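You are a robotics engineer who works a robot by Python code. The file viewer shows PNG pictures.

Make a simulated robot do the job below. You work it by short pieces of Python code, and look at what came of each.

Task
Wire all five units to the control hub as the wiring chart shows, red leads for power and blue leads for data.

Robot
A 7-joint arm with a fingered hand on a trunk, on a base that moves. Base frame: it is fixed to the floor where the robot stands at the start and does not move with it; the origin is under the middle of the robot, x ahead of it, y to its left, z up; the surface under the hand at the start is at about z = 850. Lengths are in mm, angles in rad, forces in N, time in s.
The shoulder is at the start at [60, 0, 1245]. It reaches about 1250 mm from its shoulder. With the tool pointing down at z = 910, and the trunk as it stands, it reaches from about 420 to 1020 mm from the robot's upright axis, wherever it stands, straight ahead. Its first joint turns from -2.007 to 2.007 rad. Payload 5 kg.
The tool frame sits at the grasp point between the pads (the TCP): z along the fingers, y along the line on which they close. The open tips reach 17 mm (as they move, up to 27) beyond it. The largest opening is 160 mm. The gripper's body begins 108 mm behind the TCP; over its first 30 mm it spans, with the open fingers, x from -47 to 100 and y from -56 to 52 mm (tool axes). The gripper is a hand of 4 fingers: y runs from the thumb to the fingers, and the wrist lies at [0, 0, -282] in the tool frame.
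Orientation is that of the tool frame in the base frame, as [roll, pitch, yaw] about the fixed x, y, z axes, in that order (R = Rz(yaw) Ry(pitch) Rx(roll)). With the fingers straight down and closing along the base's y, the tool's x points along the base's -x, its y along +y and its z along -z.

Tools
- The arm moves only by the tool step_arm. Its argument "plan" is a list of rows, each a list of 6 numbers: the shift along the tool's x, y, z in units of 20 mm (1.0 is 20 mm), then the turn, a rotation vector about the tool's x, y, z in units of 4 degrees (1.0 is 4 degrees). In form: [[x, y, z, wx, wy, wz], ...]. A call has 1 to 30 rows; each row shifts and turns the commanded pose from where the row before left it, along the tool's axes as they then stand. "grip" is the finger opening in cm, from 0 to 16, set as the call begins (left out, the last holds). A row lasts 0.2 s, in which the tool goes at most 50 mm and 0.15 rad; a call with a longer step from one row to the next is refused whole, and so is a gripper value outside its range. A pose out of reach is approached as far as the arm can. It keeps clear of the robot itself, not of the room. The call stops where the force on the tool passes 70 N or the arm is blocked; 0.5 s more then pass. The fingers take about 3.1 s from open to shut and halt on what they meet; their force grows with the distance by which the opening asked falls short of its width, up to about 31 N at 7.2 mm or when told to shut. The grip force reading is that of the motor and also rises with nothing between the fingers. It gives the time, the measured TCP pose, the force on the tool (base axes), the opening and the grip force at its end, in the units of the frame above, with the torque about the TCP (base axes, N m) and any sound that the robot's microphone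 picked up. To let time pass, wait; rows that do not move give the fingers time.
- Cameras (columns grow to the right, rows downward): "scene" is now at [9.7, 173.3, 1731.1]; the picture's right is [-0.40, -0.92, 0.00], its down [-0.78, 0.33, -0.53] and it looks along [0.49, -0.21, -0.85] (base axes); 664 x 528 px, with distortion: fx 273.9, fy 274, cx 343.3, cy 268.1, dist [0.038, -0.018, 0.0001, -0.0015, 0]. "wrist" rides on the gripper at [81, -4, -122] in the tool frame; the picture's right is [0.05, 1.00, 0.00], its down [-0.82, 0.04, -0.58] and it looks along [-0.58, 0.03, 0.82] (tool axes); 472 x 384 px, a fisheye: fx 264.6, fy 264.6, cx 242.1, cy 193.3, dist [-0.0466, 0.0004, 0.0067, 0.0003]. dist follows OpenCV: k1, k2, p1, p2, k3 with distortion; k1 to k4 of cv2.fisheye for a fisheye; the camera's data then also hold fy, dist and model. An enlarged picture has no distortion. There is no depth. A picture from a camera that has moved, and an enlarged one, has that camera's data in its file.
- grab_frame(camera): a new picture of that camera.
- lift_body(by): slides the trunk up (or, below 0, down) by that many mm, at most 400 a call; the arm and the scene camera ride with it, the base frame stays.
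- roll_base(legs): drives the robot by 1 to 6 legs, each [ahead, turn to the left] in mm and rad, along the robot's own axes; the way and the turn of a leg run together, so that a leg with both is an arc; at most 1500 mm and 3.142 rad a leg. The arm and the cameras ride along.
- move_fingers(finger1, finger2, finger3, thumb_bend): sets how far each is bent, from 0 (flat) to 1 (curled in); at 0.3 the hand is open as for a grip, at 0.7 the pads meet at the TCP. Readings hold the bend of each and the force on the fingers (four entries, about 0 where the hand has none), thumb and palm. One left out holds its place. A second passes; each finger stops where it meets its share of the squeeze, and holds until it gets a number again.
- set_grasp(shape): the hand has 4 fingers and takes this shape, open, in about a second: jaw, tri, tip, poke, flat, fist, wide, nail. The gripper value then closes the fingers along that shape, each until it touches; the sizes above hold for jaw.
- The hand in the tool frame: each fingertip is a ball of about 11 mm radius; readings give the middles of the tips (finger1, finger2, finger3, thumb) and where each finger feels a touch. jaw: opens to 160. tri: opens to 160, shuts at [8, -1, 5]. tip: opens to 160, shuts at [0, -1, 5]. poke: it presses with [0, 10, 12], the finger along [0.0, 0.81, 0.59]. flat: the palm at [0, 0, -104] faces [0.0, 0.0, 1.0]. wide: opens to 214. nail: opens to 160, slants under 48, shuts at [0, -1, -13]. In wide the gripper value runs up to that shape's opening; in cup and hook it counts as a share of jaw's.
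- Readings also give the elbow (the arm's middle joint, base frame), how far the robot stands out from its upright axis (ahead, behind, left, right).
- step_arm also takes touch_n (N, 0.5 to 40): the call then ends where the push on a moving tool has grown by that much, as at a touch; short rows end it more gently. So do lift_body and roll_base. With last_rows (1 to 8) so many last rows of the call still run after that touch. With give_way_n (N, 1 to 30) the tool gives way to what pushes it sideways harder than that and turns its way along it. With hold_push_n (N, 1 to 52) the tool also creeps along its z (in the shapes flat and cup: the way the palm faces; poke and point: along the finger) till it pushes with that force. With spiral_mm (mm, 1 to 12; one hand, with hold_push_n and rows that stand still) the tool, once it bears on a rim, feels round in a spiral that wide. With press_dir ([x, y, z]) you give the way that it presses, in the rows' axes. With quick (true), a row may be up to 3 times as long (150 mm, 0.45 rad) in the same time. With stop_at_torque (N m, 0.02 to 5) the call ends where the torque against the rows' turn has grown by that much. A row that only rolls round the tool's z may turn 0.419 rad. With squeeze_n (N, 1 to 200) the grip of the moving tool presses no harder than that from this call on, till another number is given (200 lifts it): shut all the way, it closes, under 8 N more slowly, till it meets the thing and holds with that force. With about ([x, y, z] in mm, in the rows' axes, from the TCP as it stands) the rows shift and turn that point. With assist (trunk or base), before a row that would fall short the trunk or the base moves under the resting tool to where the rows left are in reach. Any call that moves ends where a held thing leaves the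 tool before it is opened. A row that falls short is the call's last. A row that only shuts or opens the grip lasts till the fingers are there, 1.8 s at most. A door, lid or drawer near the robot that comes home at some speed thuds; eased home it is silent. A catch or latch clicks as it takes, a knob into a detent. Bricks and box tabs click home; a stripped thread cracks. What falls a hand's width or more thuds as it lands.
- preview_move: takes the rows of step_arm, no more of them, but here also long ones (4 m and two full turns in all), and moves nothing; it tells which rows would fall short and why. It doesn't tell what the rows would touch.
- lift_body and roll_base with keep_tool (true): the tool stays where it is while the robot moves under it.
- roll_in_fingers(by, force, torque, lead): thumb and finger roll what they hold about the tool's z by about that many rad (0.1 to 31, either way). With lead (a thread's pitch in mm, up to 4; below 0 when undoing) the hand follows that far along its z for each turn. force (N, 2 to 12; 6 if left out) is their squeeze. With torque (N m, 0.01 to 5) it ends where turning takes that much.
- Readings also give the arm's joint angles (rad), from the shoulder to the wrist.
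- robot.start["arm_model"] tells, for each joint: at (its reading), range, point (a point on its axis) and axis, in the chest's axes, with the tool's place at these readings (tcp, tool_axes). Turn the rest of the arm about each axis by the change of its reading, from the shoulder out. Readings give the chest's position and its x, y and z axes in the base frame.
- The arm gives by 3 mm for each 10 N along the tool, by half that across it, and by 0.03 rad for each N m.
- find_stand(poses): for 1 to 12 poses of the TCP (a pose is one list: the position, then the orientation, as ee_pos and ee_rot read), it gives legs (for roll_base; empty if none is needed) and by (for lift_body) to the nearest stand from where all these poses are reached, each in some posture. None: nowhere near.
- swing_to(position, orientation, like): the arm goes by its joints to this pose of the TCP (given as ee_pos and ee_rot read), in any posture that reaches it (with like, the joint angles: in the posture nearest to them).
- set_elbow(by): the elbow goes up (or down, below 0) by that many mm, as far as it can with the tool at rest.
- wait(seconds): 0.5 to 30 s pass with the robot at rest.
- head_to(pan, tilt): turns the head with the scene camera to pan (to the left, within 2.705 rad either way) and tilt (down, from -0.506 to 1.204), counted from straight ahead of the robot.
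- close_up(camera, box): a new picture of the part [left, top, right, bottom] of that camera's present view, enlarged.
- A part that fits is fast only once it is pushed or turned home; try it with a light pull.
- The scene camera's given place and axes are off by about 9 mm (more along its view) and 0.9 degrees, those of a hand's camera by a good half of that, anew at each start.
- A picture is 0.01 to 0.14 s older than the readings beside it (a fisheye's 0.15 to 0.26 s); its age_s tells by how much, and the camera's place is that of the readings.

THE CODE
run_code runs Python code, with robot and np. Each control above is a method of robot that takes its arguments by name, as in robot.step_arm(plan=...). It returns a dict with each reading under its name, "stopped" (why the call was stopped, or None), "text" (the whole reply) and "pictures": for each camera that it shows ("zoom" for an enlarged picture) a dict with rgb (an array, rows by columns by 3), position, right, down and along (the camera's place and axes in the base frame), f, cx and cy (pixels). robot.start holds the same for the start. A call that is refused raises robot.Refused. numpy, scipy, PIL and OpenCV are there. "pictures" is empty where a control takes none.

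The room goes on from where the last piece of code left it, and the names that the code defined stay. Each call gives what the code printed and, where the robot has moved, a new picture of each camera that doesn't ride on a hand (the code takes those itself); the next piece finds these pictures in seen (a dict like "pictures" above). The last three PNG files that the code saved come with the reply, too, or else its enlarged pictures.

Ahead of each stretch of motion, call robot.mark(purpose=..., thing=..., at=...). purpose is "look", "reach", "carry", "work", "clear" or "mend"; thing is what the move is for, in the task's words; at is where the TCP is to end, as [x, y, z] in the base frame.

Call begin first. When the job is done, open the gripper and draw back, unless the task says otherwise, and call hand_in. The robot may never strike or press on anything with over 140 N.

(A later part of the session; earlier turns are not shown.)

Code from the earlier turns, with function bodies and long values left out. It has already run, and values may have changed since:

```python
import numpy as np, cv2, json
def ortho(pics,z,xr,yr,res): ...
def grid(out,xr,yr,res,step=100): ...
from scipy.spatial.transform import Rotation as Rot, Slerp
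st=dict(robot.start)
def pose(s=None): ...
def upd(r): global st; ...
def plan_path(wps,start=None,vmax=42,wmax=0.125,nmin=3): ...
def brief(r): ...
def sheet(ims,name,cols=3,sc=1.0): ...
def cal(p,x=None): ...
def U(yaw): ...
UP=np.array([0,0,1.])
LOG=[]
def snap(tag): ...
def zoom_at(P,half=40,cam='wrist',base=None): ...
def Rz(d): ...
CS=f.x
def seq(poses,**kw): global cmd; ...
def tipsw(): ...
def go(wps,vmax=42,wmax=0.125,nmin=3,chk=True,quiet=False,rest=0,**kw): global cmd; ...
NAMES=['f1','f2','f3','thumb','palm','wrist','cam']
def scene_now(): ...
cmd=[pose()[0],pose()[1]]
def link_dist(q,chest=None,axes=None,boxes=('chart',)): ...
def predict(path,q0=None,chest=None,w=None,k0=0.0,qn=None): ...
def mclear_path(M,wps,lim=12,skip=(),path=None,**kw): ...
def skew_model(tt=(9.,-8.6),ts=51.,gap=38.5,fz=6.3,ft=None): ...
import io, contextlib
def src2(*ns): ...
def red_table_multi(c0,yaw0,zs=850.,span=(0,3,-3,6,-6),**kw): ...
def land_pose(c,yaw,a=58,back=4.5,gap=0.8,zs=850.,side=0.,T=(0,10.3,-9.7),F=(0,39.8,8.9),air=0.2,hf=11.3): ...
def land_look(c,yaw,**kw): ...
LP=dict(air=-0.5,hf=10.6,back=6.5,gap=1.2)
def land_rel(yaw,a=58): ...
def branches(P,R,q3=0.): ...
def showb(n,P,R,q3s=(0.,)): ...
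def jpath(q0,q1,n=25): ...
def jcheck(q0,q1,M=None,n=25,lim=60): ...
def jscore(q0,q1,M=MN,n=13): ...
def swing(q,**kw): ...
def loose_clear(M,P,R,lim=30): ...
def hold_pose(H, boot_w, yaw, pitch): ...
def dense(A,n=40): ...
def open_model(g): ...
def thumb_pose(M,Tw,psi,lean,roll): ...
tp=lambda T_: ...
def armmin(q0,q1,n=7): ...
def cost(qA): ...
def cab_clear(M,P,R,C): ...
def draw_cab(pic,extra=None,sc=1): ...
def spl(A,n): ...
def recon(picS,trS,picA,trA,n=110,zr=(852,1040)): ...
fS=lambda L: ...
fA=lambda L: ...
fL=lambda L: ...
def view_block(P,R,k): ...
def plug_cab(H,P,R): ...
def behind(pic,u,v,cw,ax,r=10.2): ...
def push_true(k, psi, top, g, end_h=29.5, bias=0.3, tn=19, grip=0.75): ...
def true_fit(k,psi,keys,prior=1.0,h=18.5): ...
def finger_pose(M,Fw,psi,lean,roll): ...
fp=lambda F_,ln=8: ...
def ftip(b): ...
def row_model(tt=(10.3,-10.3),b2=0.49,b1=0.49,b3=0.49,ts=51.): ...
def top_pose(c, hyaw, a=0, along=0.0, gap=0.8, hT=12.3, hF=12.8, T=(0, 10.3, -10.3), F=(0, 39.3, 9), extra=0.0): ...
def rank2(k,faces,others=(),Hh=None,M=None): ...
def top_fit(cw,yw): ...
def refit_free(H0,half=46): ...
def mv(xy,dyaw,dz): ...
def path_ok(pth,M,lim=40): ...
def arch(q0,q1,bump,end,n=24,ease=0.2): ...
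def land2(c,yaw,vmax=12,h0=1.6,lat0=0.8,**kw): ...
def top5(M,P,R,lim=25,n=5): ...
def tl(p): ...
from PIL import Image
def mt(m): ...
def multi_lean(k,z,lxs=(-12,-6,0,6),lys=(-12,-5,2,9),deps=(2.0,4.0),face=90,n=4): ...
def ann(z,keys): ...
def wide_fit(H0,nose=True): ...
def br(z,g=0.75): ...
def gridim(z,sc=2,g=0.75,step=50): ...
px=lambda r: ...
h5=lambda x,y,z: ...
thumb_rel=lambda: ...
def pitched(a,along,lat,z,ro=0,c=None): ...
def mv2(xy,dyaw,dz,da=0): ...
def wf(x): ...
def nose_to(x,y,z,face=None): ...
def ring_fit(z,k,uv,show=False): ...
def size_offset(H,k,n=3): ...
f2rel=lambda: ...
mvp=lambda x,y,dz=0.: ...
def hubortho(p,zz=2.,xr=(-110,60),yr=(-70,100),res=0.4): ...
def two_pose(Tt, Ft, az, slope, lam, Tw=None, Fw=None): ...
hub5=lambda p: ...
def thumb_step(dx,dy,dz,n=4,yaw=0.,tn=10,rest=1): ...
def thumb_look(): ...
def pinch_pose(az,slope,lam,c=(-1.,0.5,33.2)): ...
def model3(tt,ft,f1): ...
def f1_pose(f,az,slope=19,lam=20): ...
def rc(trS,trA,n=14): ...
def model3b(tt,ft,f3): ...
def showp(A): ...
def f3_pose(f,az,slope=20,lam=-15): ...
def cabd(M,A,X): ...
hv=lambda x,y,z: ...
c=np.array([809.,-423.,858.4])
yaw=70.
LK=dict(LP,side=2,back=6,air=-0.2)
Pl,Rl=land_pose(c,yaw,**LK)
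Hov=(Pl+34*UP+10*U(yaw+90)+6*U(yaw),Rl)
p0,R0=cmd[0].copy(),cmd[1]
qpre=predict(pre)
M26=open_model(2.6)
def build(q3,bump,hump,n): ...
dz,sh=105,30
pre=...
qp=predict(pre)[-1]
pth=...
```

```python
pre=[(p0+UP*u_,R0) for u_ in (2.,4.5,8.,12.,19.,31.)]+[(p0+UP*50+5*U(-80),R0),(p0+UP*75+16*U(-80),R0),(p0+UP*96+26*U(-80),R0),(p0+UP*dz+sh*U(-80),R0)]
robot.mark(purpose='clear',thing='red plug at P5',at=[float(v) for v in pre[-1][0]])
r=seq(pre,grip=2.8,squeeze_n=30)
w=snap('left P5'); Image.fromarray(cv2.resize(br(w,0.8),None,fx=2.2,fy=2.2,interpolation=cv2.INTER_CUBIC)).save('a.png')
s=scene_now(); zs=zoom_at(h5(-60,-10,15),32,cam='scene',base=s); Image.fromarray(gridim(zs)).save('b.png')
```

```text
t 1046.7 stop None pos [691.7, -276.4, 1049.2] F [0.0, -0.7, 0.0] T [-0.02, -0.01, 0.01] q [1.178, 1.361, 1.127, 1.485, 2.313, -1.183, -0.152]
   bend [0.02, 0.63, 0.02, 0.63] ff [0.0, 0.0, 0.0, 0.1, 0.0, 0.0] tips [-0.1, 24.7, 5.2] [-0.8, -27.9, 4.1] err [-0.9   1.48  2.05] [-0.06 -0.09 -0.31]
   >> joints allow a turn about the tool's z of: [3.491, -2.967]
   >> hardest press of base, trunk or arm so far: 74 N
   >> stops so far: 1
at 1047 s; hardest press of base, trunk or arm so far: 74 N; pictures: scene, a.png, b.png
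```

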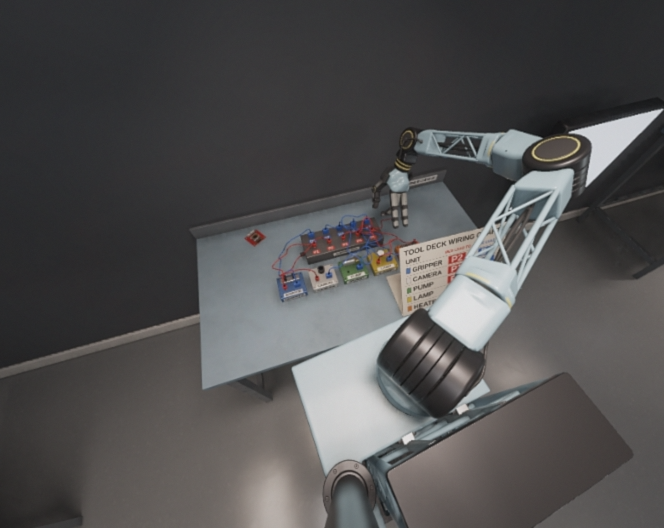

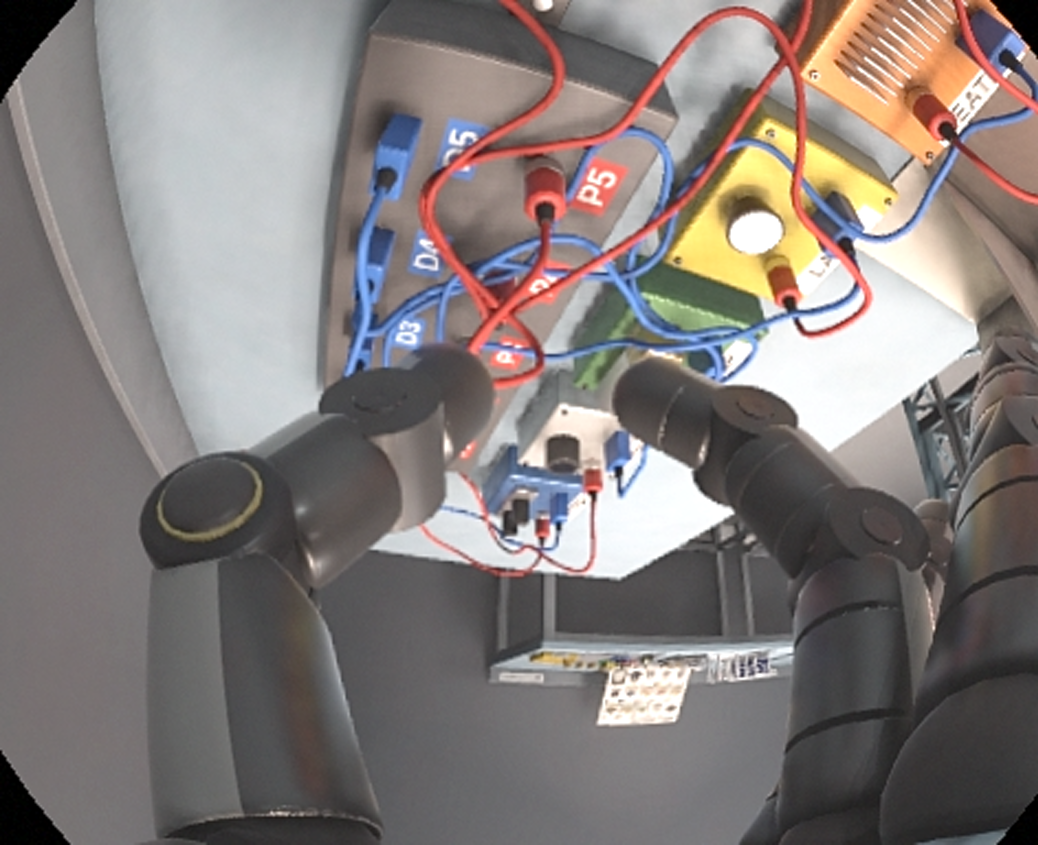

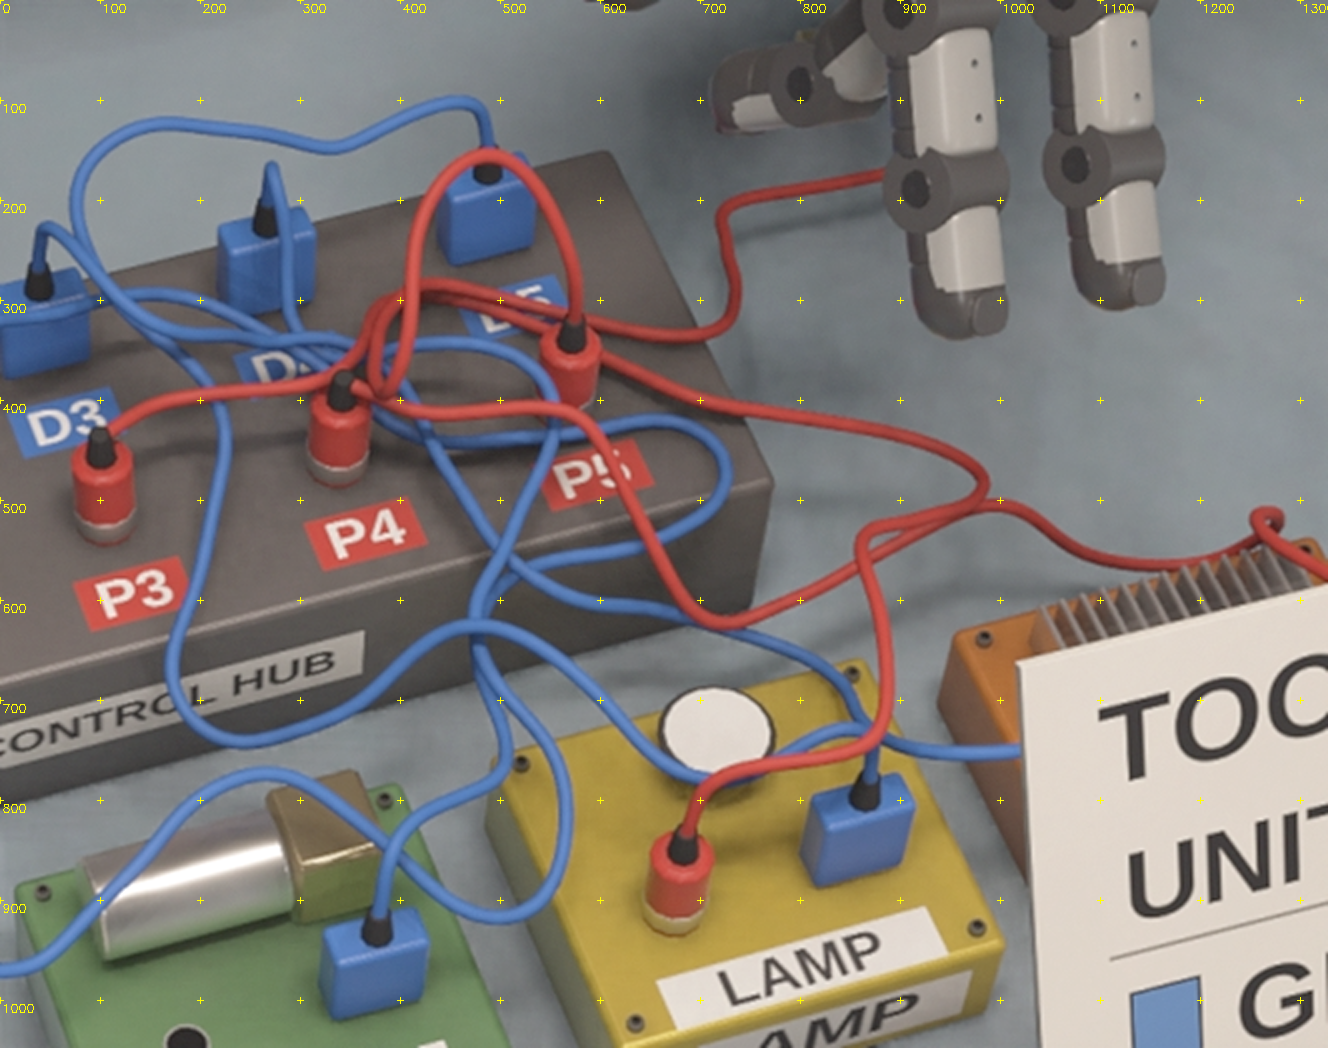

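```python
Hv2=(Pl+125*UP+10*U(yaw+90)+6*U(yaw)+[-20,0,0],Rl); q1=branches(Hv2[0],Hv2[1],0.2)[0]
pth=jcheck(np.array(st['joint angles']),q1,M26,lim=60)
robot.mark(purpose='reach',thing='red lead for the pump, free plug',at=[float(v) for v in Pl])
r=swing(q1)
w=snap('hover0'); c1,y1,Hq=red_table_multi(c,yaw,span=(0,4,-4,8,-8)); sheet([w,Hq['im']],'a.png',2)
```

```text
dev 58 zmin 946 {} {'f3/table': (42.8, '11/25'), 'f1/wall': (53.9, '20/25')}
t 1051.8 stop None pos [758.9, -399.9, 980.5] F [-1.4, -0.2, 0.0] T [0.01, 0.01, 0.01] q [0.948, 1.3, 0.183, 1.314, 1.138, 1.037, -1.196]
   bend [0.02, 0.63, 0.02, 0.63] ff [0.0, 0.0, 0.0, 0.0, 0.0, 0.0] tips [0.0, 23.9, 5.8] [-0.8, -27.9, 4.1] err [0. 0. 0.] [0. 0. 0.]
   >> hardest press of base, trunk or arm so far: 74 N
   >> stops so far: 1
[(135, [814.6, -420.8, 856.2], np.float64(72.2)), (135, [814.6, -420.8, 856.1], np.float64(72.3)), (134, [814.6, -420.8, 856.2], np.float64(72.2)), (97, [812.9, -421.0, 859.0], np.float64(71.5))]
at 1052 s; hardest press of base, trunk or arm so far: 74 N; pictures: scene, a.png
```

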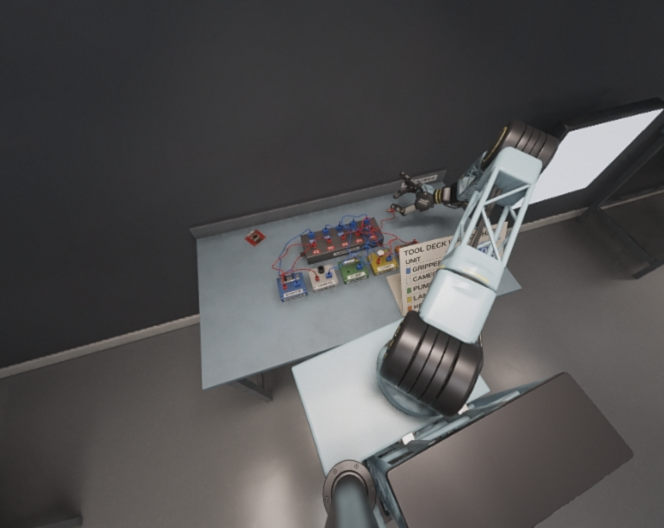

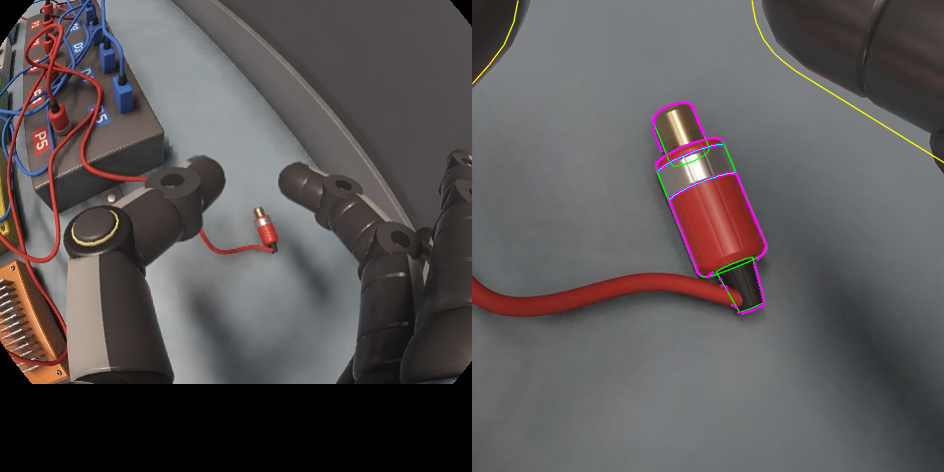

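```python
c=np.array([813.6,-420.9,858.4]); yaw=72.
wc=cal(w); z=zoom_at(c+25*U(yaw+90),60,base=wc); zwA=cal(z); Image.fromarray(gridim(z)).save('a.png')
s=scene_now(); zs=zoom_at(c+25*U(yaw+90),14,cam='scene',base=s); Image.fromarray(gridim(zs)).save('b.png'); zsA=cal(zs,CS)
xr=(720,860);yr=(-470,-340)
sheet([grid(ortho([p_],852,xr,yr,0.25),xr,yr,0.25) for p_ in (zwA,cal(LOG[407]['w']),zsA)],'c.png',3)
```

```text
at 1052 s; hardest press of base, trunk or arm so far: 74 N; pictures: a.png, b.png, c.png
```

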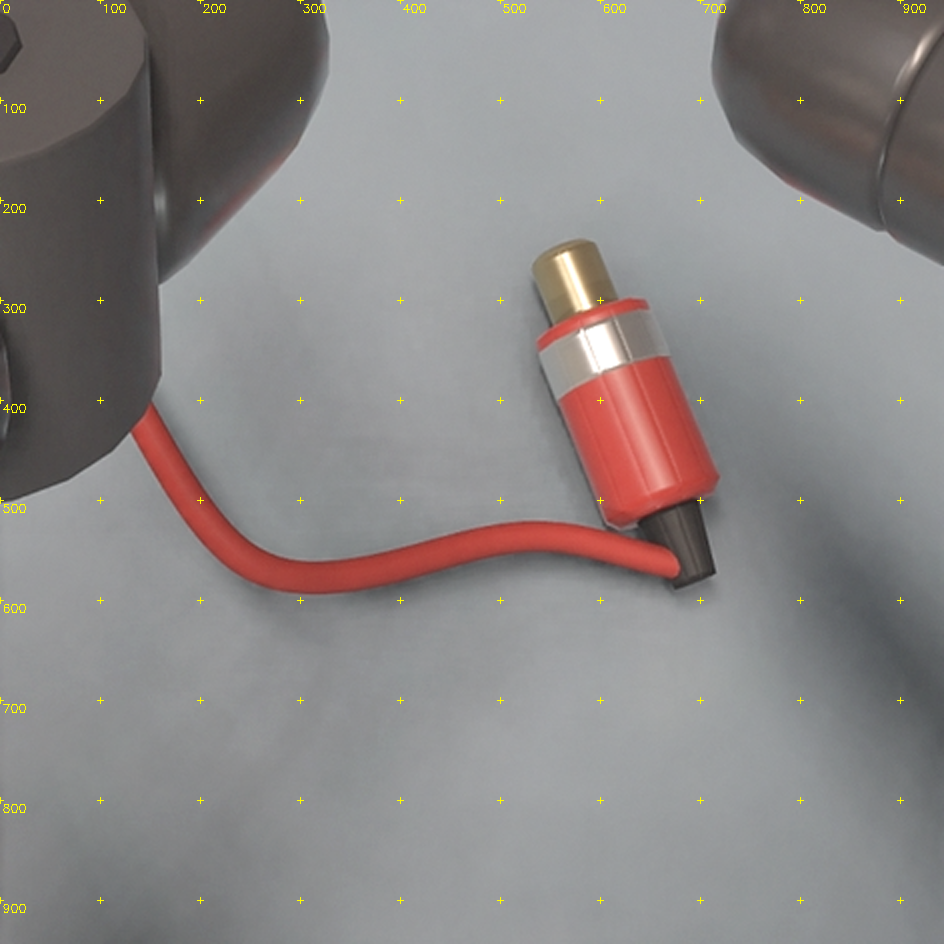

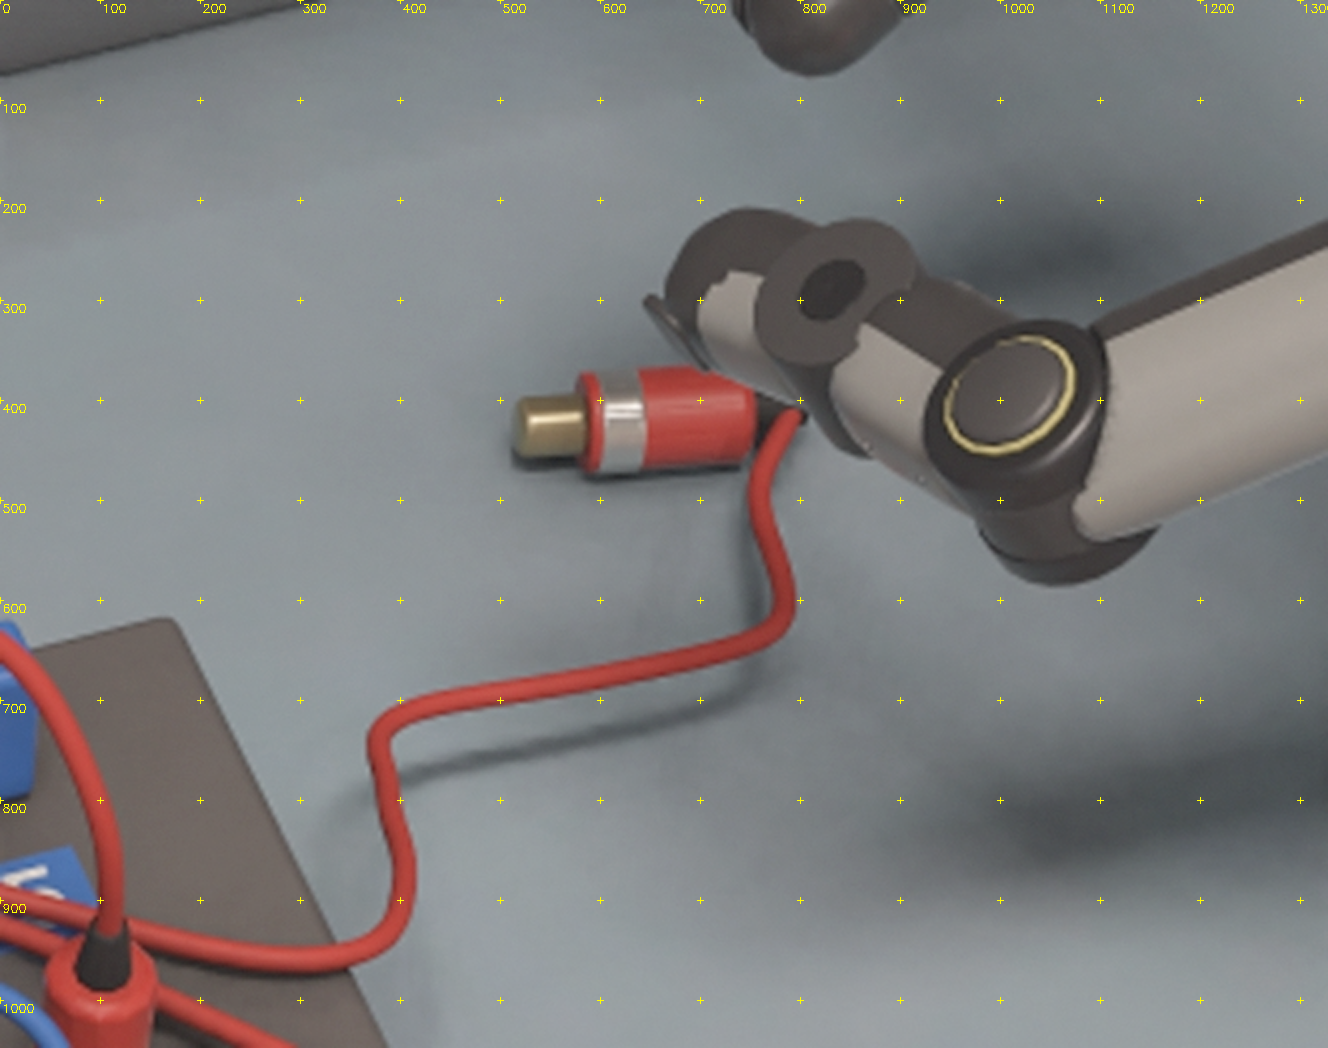

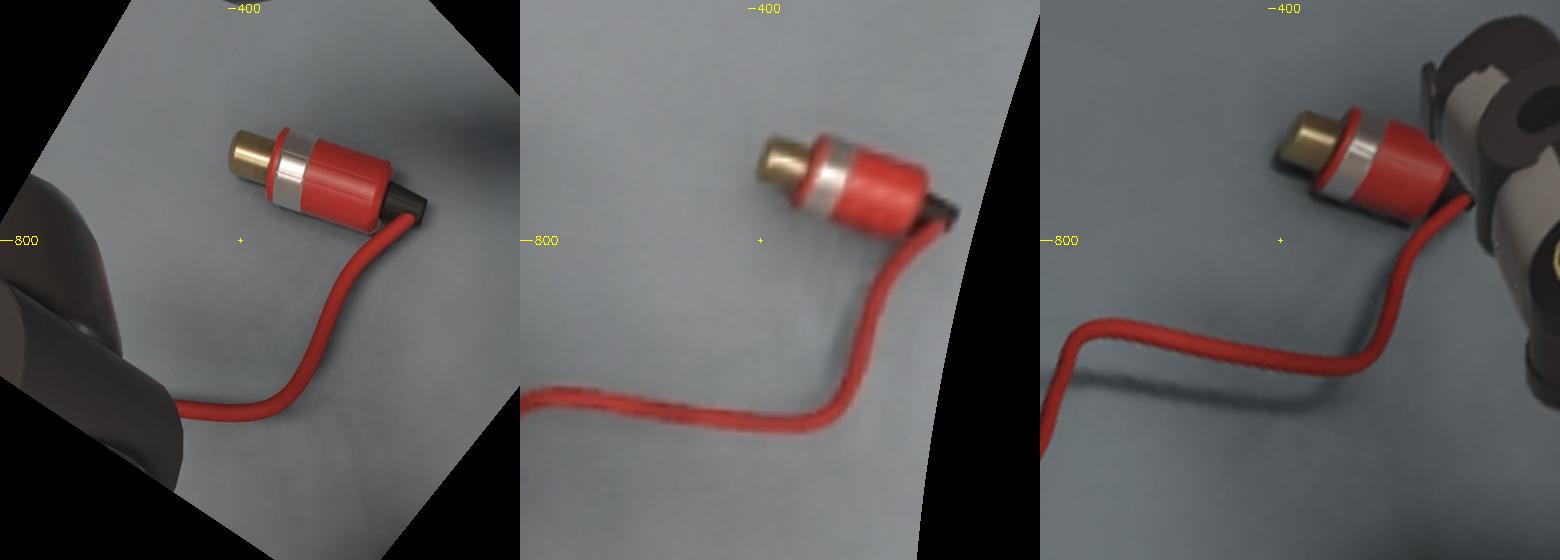

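```python
X,e=recon(zsA,np.array([(795,415),(772,450),(760,495),(770,545),(787,595),(775,632),(720,652),(640,668)])/2.,zwA,np.array([(680,570),(610,548),(540,537),(470,545),(400,565),(320,578),(255,565),(205,515),(160,445),(120,380),(60,290)])/2.,n=50,zr=(850,900)); print(e)
rel=lambda p:np.array([(p-c)@U(yaw),(p-c)@U(yaw+90),p[2]-850])
print([rel(x).round(0).tolist() for x in X[::4]]); XC=X
Msk=skew_model(tt=(10.3,-9.7),ft=(53,6.5))
Pl,Rl=land_pose(c,yaw,**LK); pts=Msk['pt']@Rl.T+Pl
for p_,r_,k_ in zip(pts,Msk['rad'],Msk['ks']):
    if k_ in (1,3) and p_[2]-r_<872: print(NAMES[k_],rel(p_).round(1),r_,end=' | ')
for da in (0,4,8,12): print('\n',da,cabd(Msk,(Pl+da*U(yaw),Rl),XC))
```

```text
1.6175959711615067
[[-26.0, -6.0, 0.0], [-22.0, -1.0, 0.0], [-19.0, 5.0, 0.0], [-15.0, 17.0, 6.0], [-13.0, 28.0, 10.0], [-12.0, 37.0, 13.0], [-12.0, 45.0, 15.0], [-11.0, 50.0, 13.0], [-3.0, 65.0, 25.0], [2.0, 67.0, 25.0], [7.0, 68.0, 27.0], [13.0, 71.0, 30.0], [18.0, 72.0, 30.0]]
f2 [-36.9 -24.1  32.3] 11.2 | f2 [-30.4 -27.1  28.3] 11.0 | f2 [-30.4 -27.1  28.3] 11.0 | f2 [-26.1 -26.6  25.6] 10.860000000000001 | f2 [-21.8 -26.1  22.9] 10.719999999999999 | f2 [-17.5 -25.5  20.2] 10.58 | f2 [-13.2 -25.   17.5] 10.44 | f2 [ -8.9 -24.5  14.8] 10.3 | thumb [-44.4  96.9  34.8] 15.0 | thumb [-35.8  92.6  29.5] 15.0 | thumb [-27.2  88.3  24.2] 15.0 | thumb [-18.6  83.9  18.9] 15.0 | thumb [-18.6  83.9  18.9] 15.0 | thumb [-17.3  75.9  18.2] 14.6 | thumb [-15.9  67.8  17.5] 14.2 | thumb [-14.6  59.8  16.8] 13.799999999999999 | thumb [-13.2  51.7  16.1] 13.399999999999999 | thumb [-11.8  43.6  15.4] 13.0 | thumb [-11.8  43.6  15.4] 13.0 | thumb [-10.8  39.1  14.8] 12.84 | thumb [-9.8 34.6 14.3] 12.68 | thumb [-8.8 30.1 13.7] 12.52 | thumb [-7.8 25.6 13.1] 12.36 | thumb [-6.7 21.1 12.6] 12.2 | thumb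 [-0.9 10.1  0.1] 0.0 | thumb [ 7.2 10.3 13.1] 0.0 | f2 [ -1.1 -30.6   3.3] 0.0 | f2 [  4.9 -30.4  13. ] 0.0 | thumb [-14.5  43.6  11.1] 9.0 | thumb [-9.2 43.7 19.6] 9.0 | 
 0 ('thumb', -13.3)

 4 ('thumb', -11.1)

 8 ('thumb', -8.1)

 12 ('thumb', -8.7)
at 1052 s; hardest press of base, trunk or arm so far: 74 N; pictures: none, as the robot has not moved
```

```python
LK=dict(LP,side=2,back=6,air=0.3,hf=10.7)
Pl,Rl=land_pose(c,yaw,**LK); Hov=(Pl+33*UP+7*U(yaw+90)+9*U(yaw),Rl)
r=upd(robot.move_fingers(finger1=0,finger3=0,thumb_bend=0.82,finger2=0.485))
r=go([(Hov[0]+[-6,0,30],Rl),Hov],vmax=22,wmax=0.08,rest=2)
w=snap('hover'); c,yaw,Hq=red_table_multi(c,yaw); sheet([w,Hq['im']],'a.png',2); print(st['fingertips'],[rel(t).round(1).tolist() for t in tipsw()], link_dist(st['joint angles']))
```

```text
t 1054.7 stop None pos [785.5, -400.1, 889.8] F [0.12, -0.53, 0.27] T [0.02, 0.02, 0.0] q [0.888, 1.496, 0.155, 1.066, 1.11, 1.075, -1.141]
   bend [0.0, 0.48, 0.0, 0.81] ff [0.0, 0.1, 0.0, 0.0, 0.1, 0.0] tips [0.1, 53.8, 7.6] [-0.7, 11.2, -11.5] err [-0.47 -2.2   0.49] [-0.1  -0.12  0.02]
   >> joints allow a turn about the tool's z of: [4.189, -2.618]
   >> hardest press of base, trunk or arm so far: 74 N
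   >> stops so far: 1
[(9, [813.7, -423.9, 859.6], np.float64(70.6)), (8, [813.7, -423.9, 859.6], np.float64(70.7)), (8, [813.7, -423.9, 859.6], np.float64(70.7)), (8, [813.7, -423.9, 859.7], np.float64(70.7))]
[[29.2, 125.3, -15.2], [0.1, 53.8, 7.6], [-30.0, 124.9, -15.1], [-0.7, 11.2, -11.5]] [[-23.7, -74.4, 99.5], [1.8, -18.0, 48.1], [-54.9, -75.1, 49.2], [0.1, 28.7, 47.2]] {'upper/chart': 304, 'elbow/chart': 259, 'fore/chart': 128, 'wdrum/chart': 203}
at 1055 s; hardest press of base, trunk or arm so far: 74 N; pictures: scene, a.png
```

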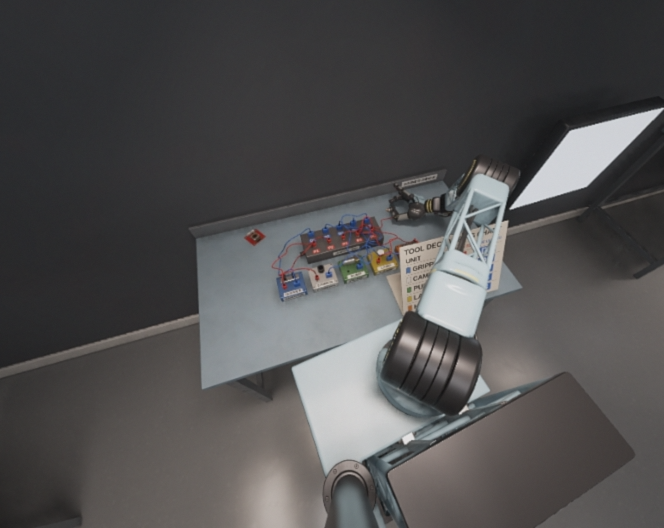

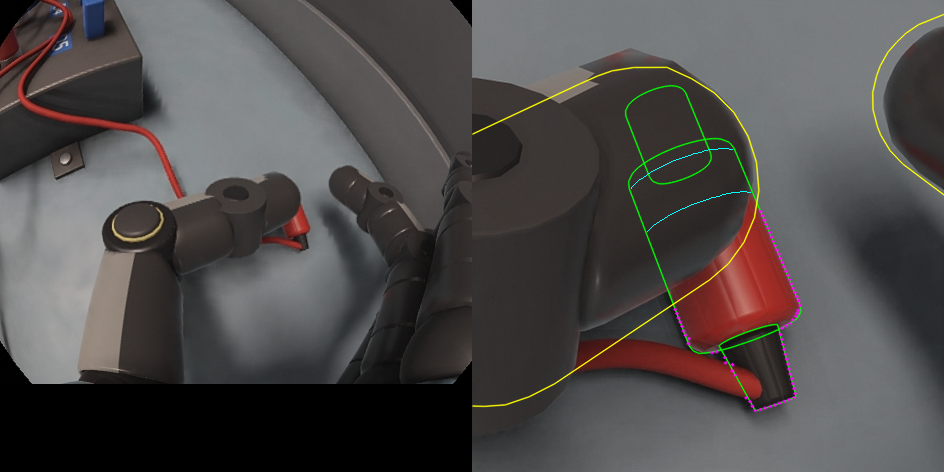

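```python
c=np.array([813.7,-423.0,858.4]); yaw=71.5
r=land2(c+9*U(yaw)+1.0*U(yaw+90),yaw,**LK)
c2,y2=land_look(c,yaw)
```

```text
T [ -0.   11.2 -11.5] F [ 0.  38.8  9.2] clearance {'f2/table': 4.6, 'f3/table': 9.2, 'thumb/table': -0.1, 'palm/table': 7.3}
t 1056.0 stop None pos [790.8, -398.9, 855.7] F [-1.4, 0.8, 6.2] T [-0.03, 0.19, -0.06] q [0.899, 1.569, 0.183, 1.005, 1.126, 1.058, -1.204]
   bend [0.0, 0.48, 0.0, 0.82] ff [0.0, 0.0, 0.1, 0.1, 0.1, 0.0] tips [0.1, 53.8, 7.6] [-0.4, 11.0, -11.0] err [-1.67 -1.23  0.26] [-0.26  0.33 -0.16]
   >> joints allow a turn about the tool's z of: [4.189, -1.92]
   >> hardest press of base, trunk or arm so far: 74 N
   >> stops so far: 1
t 1056.8 stop None pos [791.9, -399.0, 855.4] F [-3.2, 1.6, 8.0] T [-0.06, 0.22, -0.07] q [0.897, 1.571, 0.183, 1.002, 1.124, 1.056, -1.199]
   bend [0.0, 0.48, 0.0, 0.82] ff [0.1, 0.0, 0.1, 0.1, 0.0, 0.0] tips [0.1, 53.8, 7.6] [-0.4, 11.0, -11.0] err [-1.93 -0.46  1.46] [-0.29  0.46 -0.31]
   >> joints allow a turn about the tool's z of: [4.189, -1.92]
   >> hardest press of base, trunk or arm so far: 74 N
   >> stops so far: 1
nail over table 1.3 closed finger z 11.5 tips z [70.7 16.4 20.6 13.1]
red: c [-8.04 32.74  0.75] tip [ 6.58 22.91 18.06] axis [ 0.59 -0.4   0.7 ] med 0.80 [12, 14, 17] [15, 12] ring 
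   lying at [ 815.63 -422.91  857.04] yaw 75.9 pitch 3.9
1 along 0.6 lat -21.7 up 9.3
3 along 4.5 lat 24.7 up 6.1
at 1057 s; hardest press of base, trunk or arm so far: 74 N; pictures: scene, a.png
```

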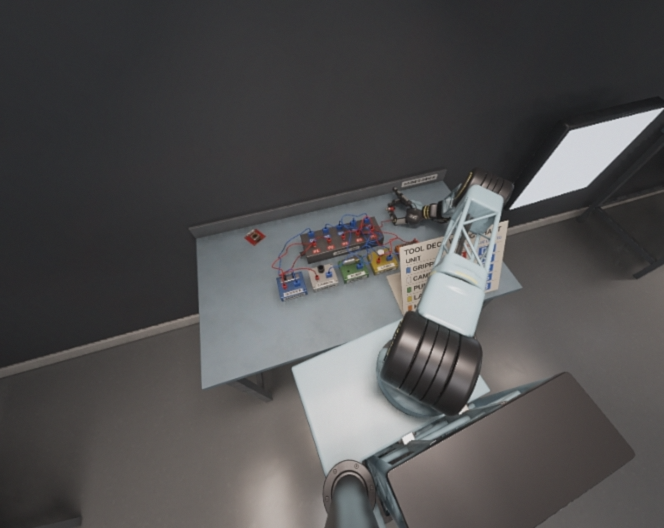

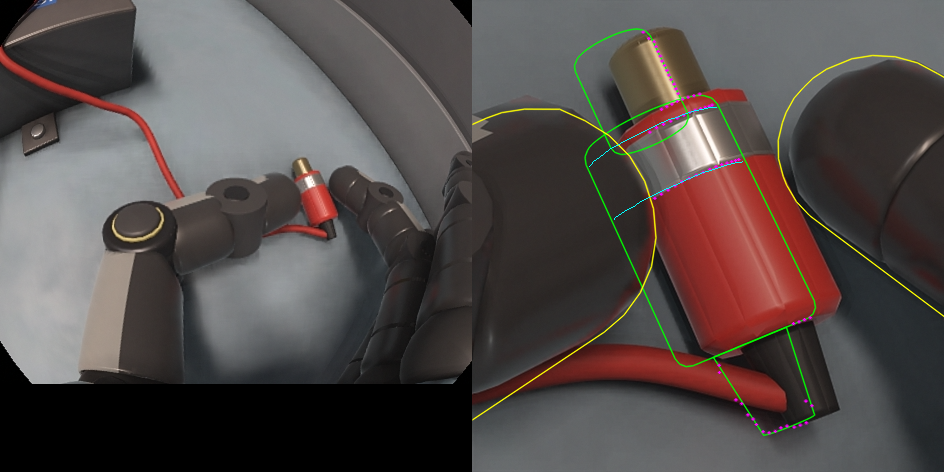

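```python
c2,y2,Hq=red_table_multi(c-4*U(yaw+90),yaw,span=(0,2,-2,-4)); sheet([w,Hq['im']],'a.png',2)
for i in (1,3): d=tipsw()[i]-c2; print(i,'along %.1f lat %.1f up %.1f'%(d@U(y2),d@U(y2+90),d[2]))
P,R=pose(); print('TCP',rel(P).round(1))
```

```text
[(55, [819.2, -424.3, 857.6], np.float64(71.1)), (55, [819.2, -424.3, 857.6], np.float64(71.1)), (55, [819.2, -424.3, 857.6], np.float64(71.1)), (55, [819.2, -424.3, 857.6], np.float64(71.1))]
1 along 2.6 lat -17.7 up 8.8
3 along 2.6 lat 28.9 up 5.5
TCP [15.8 28.3  5.4]
at 1057 s; hardest press of base, trunk or arm so far: 74 N; pictures: a.png
```

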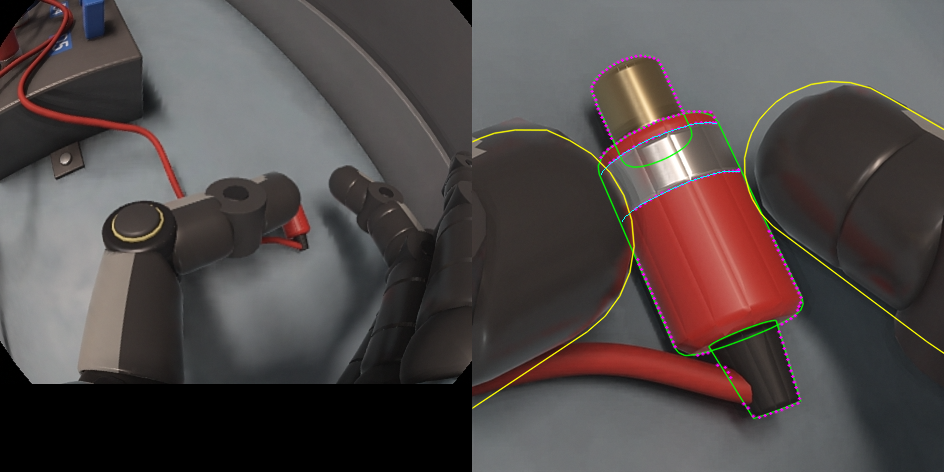

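```python
c,yaw=c2,y2; p0,Rc=cmd; Tt=np.array(st['fingertips'][3]); T0=p0+Rc@Tt; path=[]
for ro,up_,al,la in ((1.2,1.2,0,0),(1.9,1.9,-0.7,-0.4),(1.9,1.9,-2.7,-1.7),(1.9,1.9,-5,-3.2),(1.9,1.8,-7.2,-4.6),(1.9,1.5,-8.6,-5.5),(1.9,1.3,-8.8,-5.6),(1.9,1.3,-8.8,-5.6)):
    R_=Rot.from_rotvec(np.radians(ro)*U(yaw)).as_matrix()@Rc; path.append((T0+up_*UP+al*U(yaw)+la*U(yaw+90)-R_@Tt,R_))
r=seq(path)
w=snap('landed'); c2,y2,Hq=red_table_multi(c,yaw,span=(0,2,-2,-4,4)); sheet([w,Hq['im']],'a.png',2)
for i in (1,3): d=tipsw()[i]-c2; print(i,'along %.1f lat %.1f up %.1f'%(d@U(y2),d@U(y2+90),d[2]))
P,R=pose(); print('tips z',(tipsw()[:,2]-850).round(1),'closed finger z %.1f'%((P+R@[0,38.8,9.2])[2]-850))
```

```text
t 1058.4 stop None pos [795.7, -410.5, 856.5] F [0.3, 1.2, 3.1] T [-0.01, 0.12, 0.0] q [0.887, 1.585, 0.164, 0.944, 1.101, 1.084, -1.134]
   bend [0.0, 0.48, 0.0, 0.82] ff [0.1, 0.0, 0.0, 0.1, 0.1, 0.0] tips [0.1, 53.8, 7.6] [-0.4, 11.0, -11.0] err [-0.34 -1.9   1.09] [-0.49  0.04  0.03]
   >> joints allow a turn about the tool's z of: [4.189, -1.92]
   >> hardest press of base, trunk or arm so far: 74 N
   >> stops so far: 1
[(-33, [825.1, -428.8, 858.0], np.float64(73.5)), (-151, [828.2, -427.8, 853.9], np.float64(73.4)), (-195, [818.0, -424.1, 865.9], np.float64(49.5)), (-200, [814.3, -418.9, 855.5], np.float64(89.8))]
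1 along -5.2 lat -18.1 up 8.2
3 along -3.5 lat 28.5 up 6.1
tips z [69.2 16.2 19.  14.1] closed finger z 11.7
at 1058 s; hardest press of base, trunk or arm so far: 74 N; pictures: scene, a.png
```

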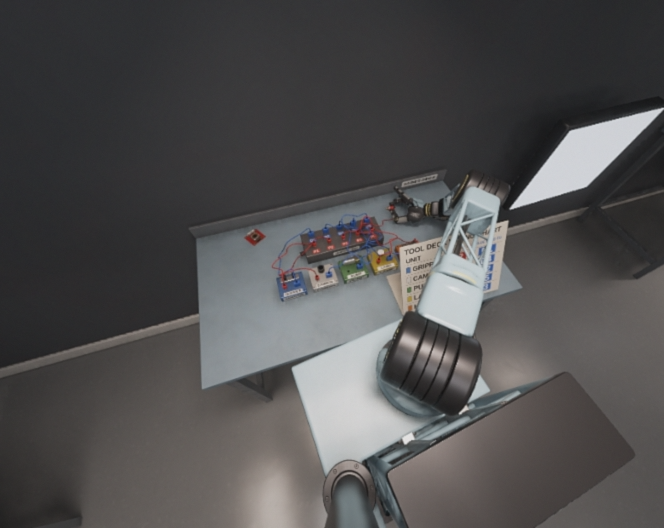

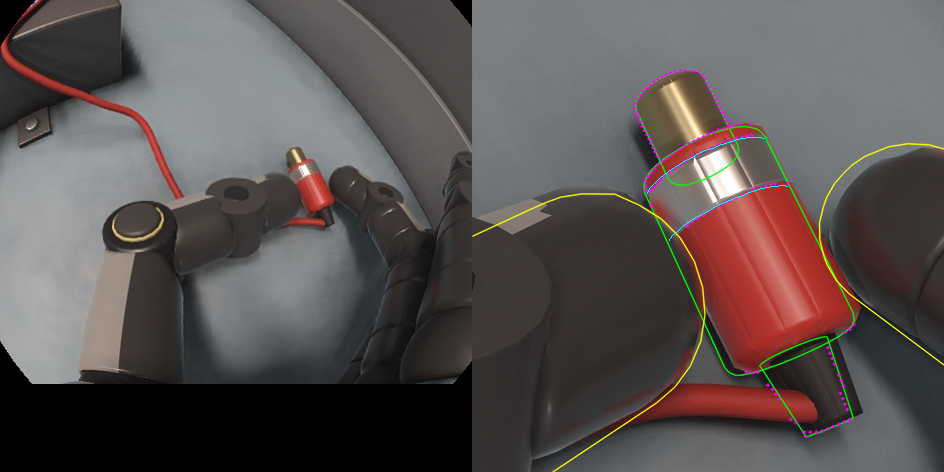

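```python
best_=None
for y_ in (74,78,82):
    cc,yy,Hh=red_table_multi(c2,y_,span=(0,1.5,-1.5))
    if best_ is None or Hh['inl']>best_[2]['inl']: best_=(cc,yy,Hh)
c2,y2,Hq=best_; sheet([cv2.resize(br(w,0.8)[130:290,200:400],None,fx=3,fy=3,interpolation=cv2.INTER_CUBIC),Hq['im']],'a.png',2)
for i in (1,3): d=tipsw()[i]-c2; print(i,'along %.1f lat %.1f up %.1f'%(d@U(y2),d@U(y2+90),d[2]))
s=scene_now(); zs=zoom_at(c2+25*U(yaw+90),12,cam='scene',base=s); Image.fromarray(br(zs,0.8)).save('b.png')
r=upd(robot.wait(seconds=0.5)); brief(r)
```

```text
[(117, [825.6, -428.9, 858.4], np.float64(75.1)), (117, [825.6, -428.9, 858.4], np.float64(75.1)), (117, [825.6, -428.9, 858.4], np.float64(75.1)), (117, [825.6, -428.9, 858.4], np.float64(75.1))]
[(119, [825.6, -428.9, 858.4], np.float64(75.1)), (119, [825.6, -428.9, 858.4], np.float64(75.1)), (119, [825.6, -428.9, 858.4], np.float64(75.1)), (117, [825.6, -428.9, 858.4], np.float64(75.1))]
[(118, [825.6, -428.9, 858.4], np.float64(75.1)), (116, [825.6, -428.9, 858.4], np.float64(75.1)), (116, [825.6, -428.9, 858.4], np.float64(75.1)), (116, [825.6, -428.9, 858.4], np.float64(75.1))]
1 along -5.7 lat -17.4 up 7.8
3 along -2.7 lat 29.1 up 5.7
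t 1058.9 stop None pos [795.7, -410.5, 856.5] F [-0.48, 1.28, 3.2] T [0.0, 0.11, -0.05] q [0.887, 1.585, 0.164, 0.944, 1.101, 1.084, -1.134]
   bend [0.0, 0.48, 0.0, 0.82] ff [0.0, 0.0, 0.0, 0.0, 0.0, 0.0] tips [0.1, 53.8, 7.6] [-0.4, 11.0, -11.0] err [-0.34 -1.9   1.09] [-0.49  0.04  0.03]
   >> hardest press of base, trunk or arm so far: 74 N
   >> stops so far: 1
at 1059 s; hardest press of base, trunk or arm so far: 74 N; pictures: scene, a.png, b.png
```

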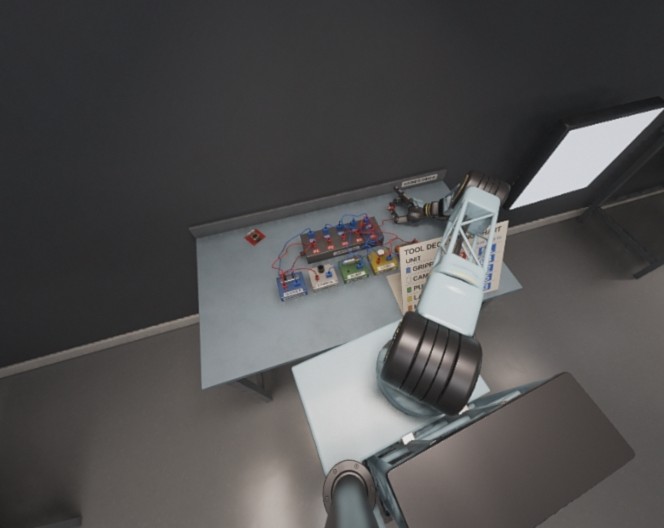

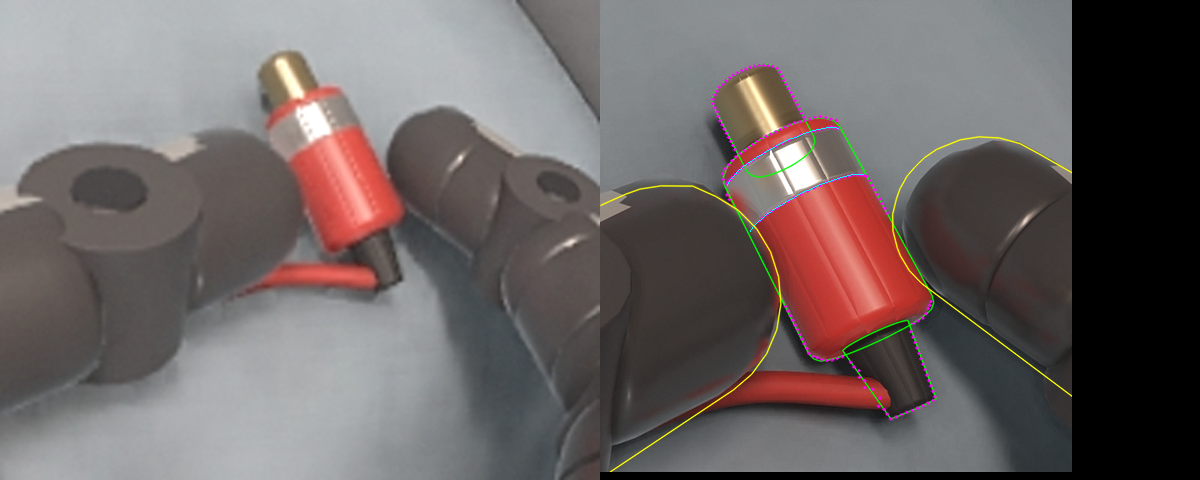

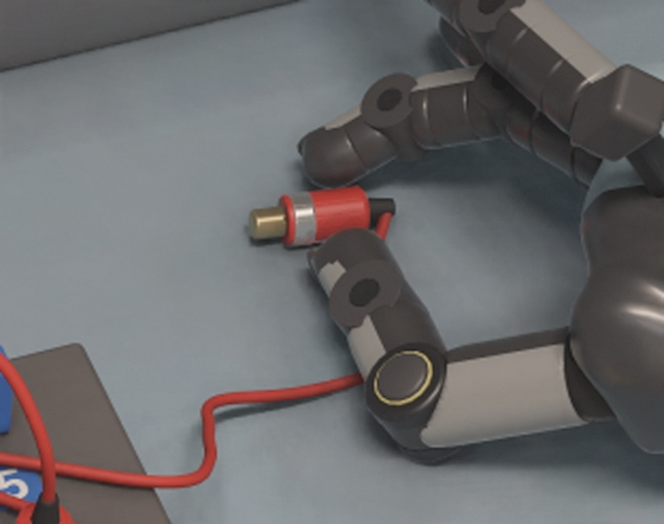

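```python
c,yaw=c2,y2; p0,Rc=cmd; Tt=np.array(st['fingertips'][3]); T0=p0+Rc@Tt; path=[]
for yw,up_,al,la in ((0,2.2,0,0),(0,4,0,0),(0.7,4.5,-0.4,-1.5),(1.5,4.5,-1,-4),(2.3,4.2,-1.6,-6.2),(2.5,3,-1.8,-7),(2.5,1.5,-1.8,-7),(2.5,0.6,-1.8,-7),(2.5,0.6,-1.8,-7)):
    R_=Rz(yw)@Rc; path.append((T0+up_*UP+al*U(yaw)+la*U(yaw+90)-R_@Tt,R_))
r=seq(path)
def lookplug():
    global w,c2,y2,Hq
    w=snap('landed'); best_=None
    for y_ in (yaw-4,yaw,yaw+4):
        with contextlib.redirect_stdout(io.StringIO()): cc,yy,Hh=red_table_multi(c,y_,span=(0,2,-2,-4,4))
        if best_ is None or Hh['inl']>best_[2]['inl']: best_=(cc,yy,Hh)
    c2,y2,Hq=best_; print(c2,y2,Hq['inl']); sheet([cv2.resize(br(w,0.8)[130:290,200:400],None,fx=3,fy=3,interpolation=cv2.INTER_CUBIC),Hq['im']],'a.png',2)
    for i in (1,3): d=tipsw()[i]-c2; print(i,'along %.1f lat %.1f up %.1f'%(d@U(y2),d@U(y2+90),d[2]))
    P,R=pose(); print('tips z',(tipsw()[:,2]-850).round(1),'closed finger z %.1f'%((P+R@[0,38.8,9.2])[2]-850))
lookplug()
```

```text
t 1060.9 stop None pos [801.1, -413.7, 857.4] F [-0.2, 1.6, 2.5] T [-0.05, 0.08, -0.02] q [0.871, 1.613, 0.15, 0.864, 1.07, 1.134, -1.091]
   bend [0.0, 0.48, 0.0, 0.82] ff [0.0, 0.1, 0.0, 0.1, 0.0, 0.0] tips [0.1, 53.8, 7.6] [-0.4, 11.0, -11.0] err [-0.65 -1.5   1.39] [-0.47  0.08 -0.42]
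   >> joints allow a turn about the tool's z of: [4.014, -2.094]
   >> hardest press of base, trunk or arm so far: 74 N
   >> stops so far: 1
[ 827.87 -429.8   858.5 ] 74.8308123493864 133.7014995719427
1 along -5.2 lat -21.6 up 8.5
3 along -4.1 lat 25.0 up 6.5
tips z [69.9 17.  19.8 15. ] closed finger z 12.5
at 1061 s; hardest press of base, trunk or arm so far: 74 N; pictures: scene, a.png
```

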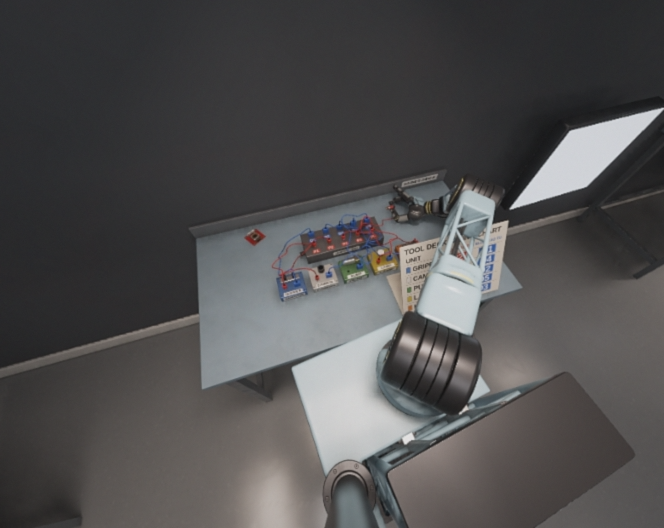

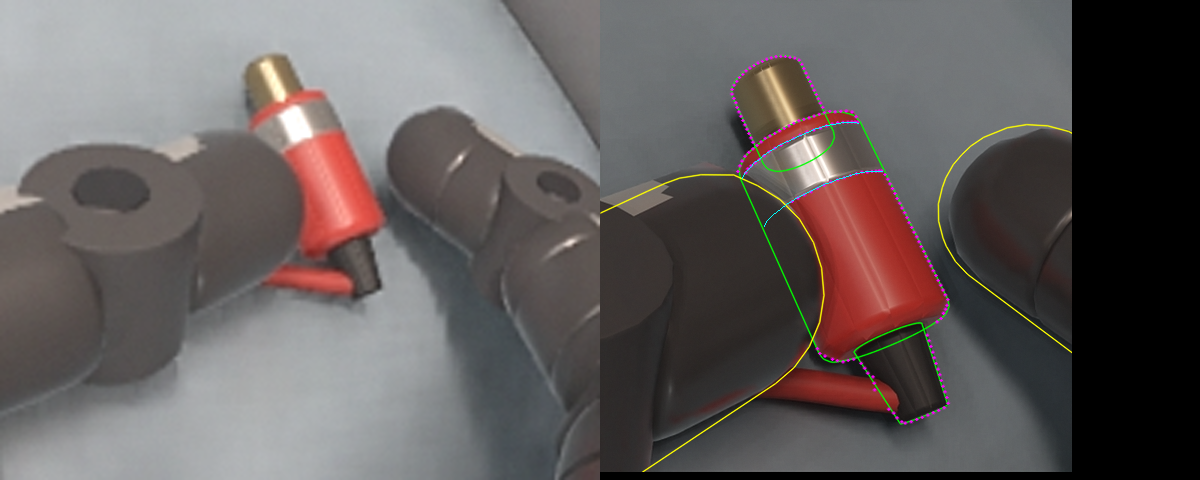

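```python
c,yaw=c2,y2; p0,Rc=cmd; Tt=np.array(st['fingertips'][3]); T0=p0+Rc@Tt; path=[]
for yw,up_,al,la in ((0,3,0,0),(0,6,0,0),(0.3,7,-0.3,-1.5),(0.7,7,-0.8,-4),(1,6.5,-1.3,-6.3),(1,4.5,-1.5,-7.2),(1,2,-1.5,-7.2),(1,-0.3,-1.5,-7.2),(1,-1.8,-1.5,-7.2),(1,-1.8,-1.5,-7.2)):
    R_=Rz(yw)@Rc; path.append((T0+up_*UP+al*U(yaw)+la*U(yaw+90)-R_@Tt,R_))
r=seq(path); lookplug()
```

```text
t 1062.9 stop None pos [806.3, -416.8, 856.6] F [-2.1, 0.9, 6.9] T [-0.06, 0.11, -0.03] q [0.86, 1.639, 0.143, 0.799, 1.051, 1.162, -1.056]
   bend [0.0, 0.48, 0.0, 0.82] ff [0.0, 0.1, 0.1, 0.0, 0.0, 0.1] tips [0.1, 53.8, 7.6] [0.7, 11.0, -12.0] err [-1.77 -1.24  2.39] [-0.44  0.22 -0.38]
   >> joints allow a turn about the tool's z of: [4.014, -2.094]
   >> hardest press of base, trunk or arm so far: 74 N
   >> stops so far: 1
[ 830.64 -430.32  858.47] 74.88203618358637 138.96386661690883
1 along -6.1 lat -24.9 up 7.6
3 along -6.0 lat 22.2 up 7.1
tips z [68.9 16.1 18.7 15.6] closed finger z 11.6
at 1063 s; hardest press of base, trunk or arm so far: 74 N; pictures: scene, a.png
```

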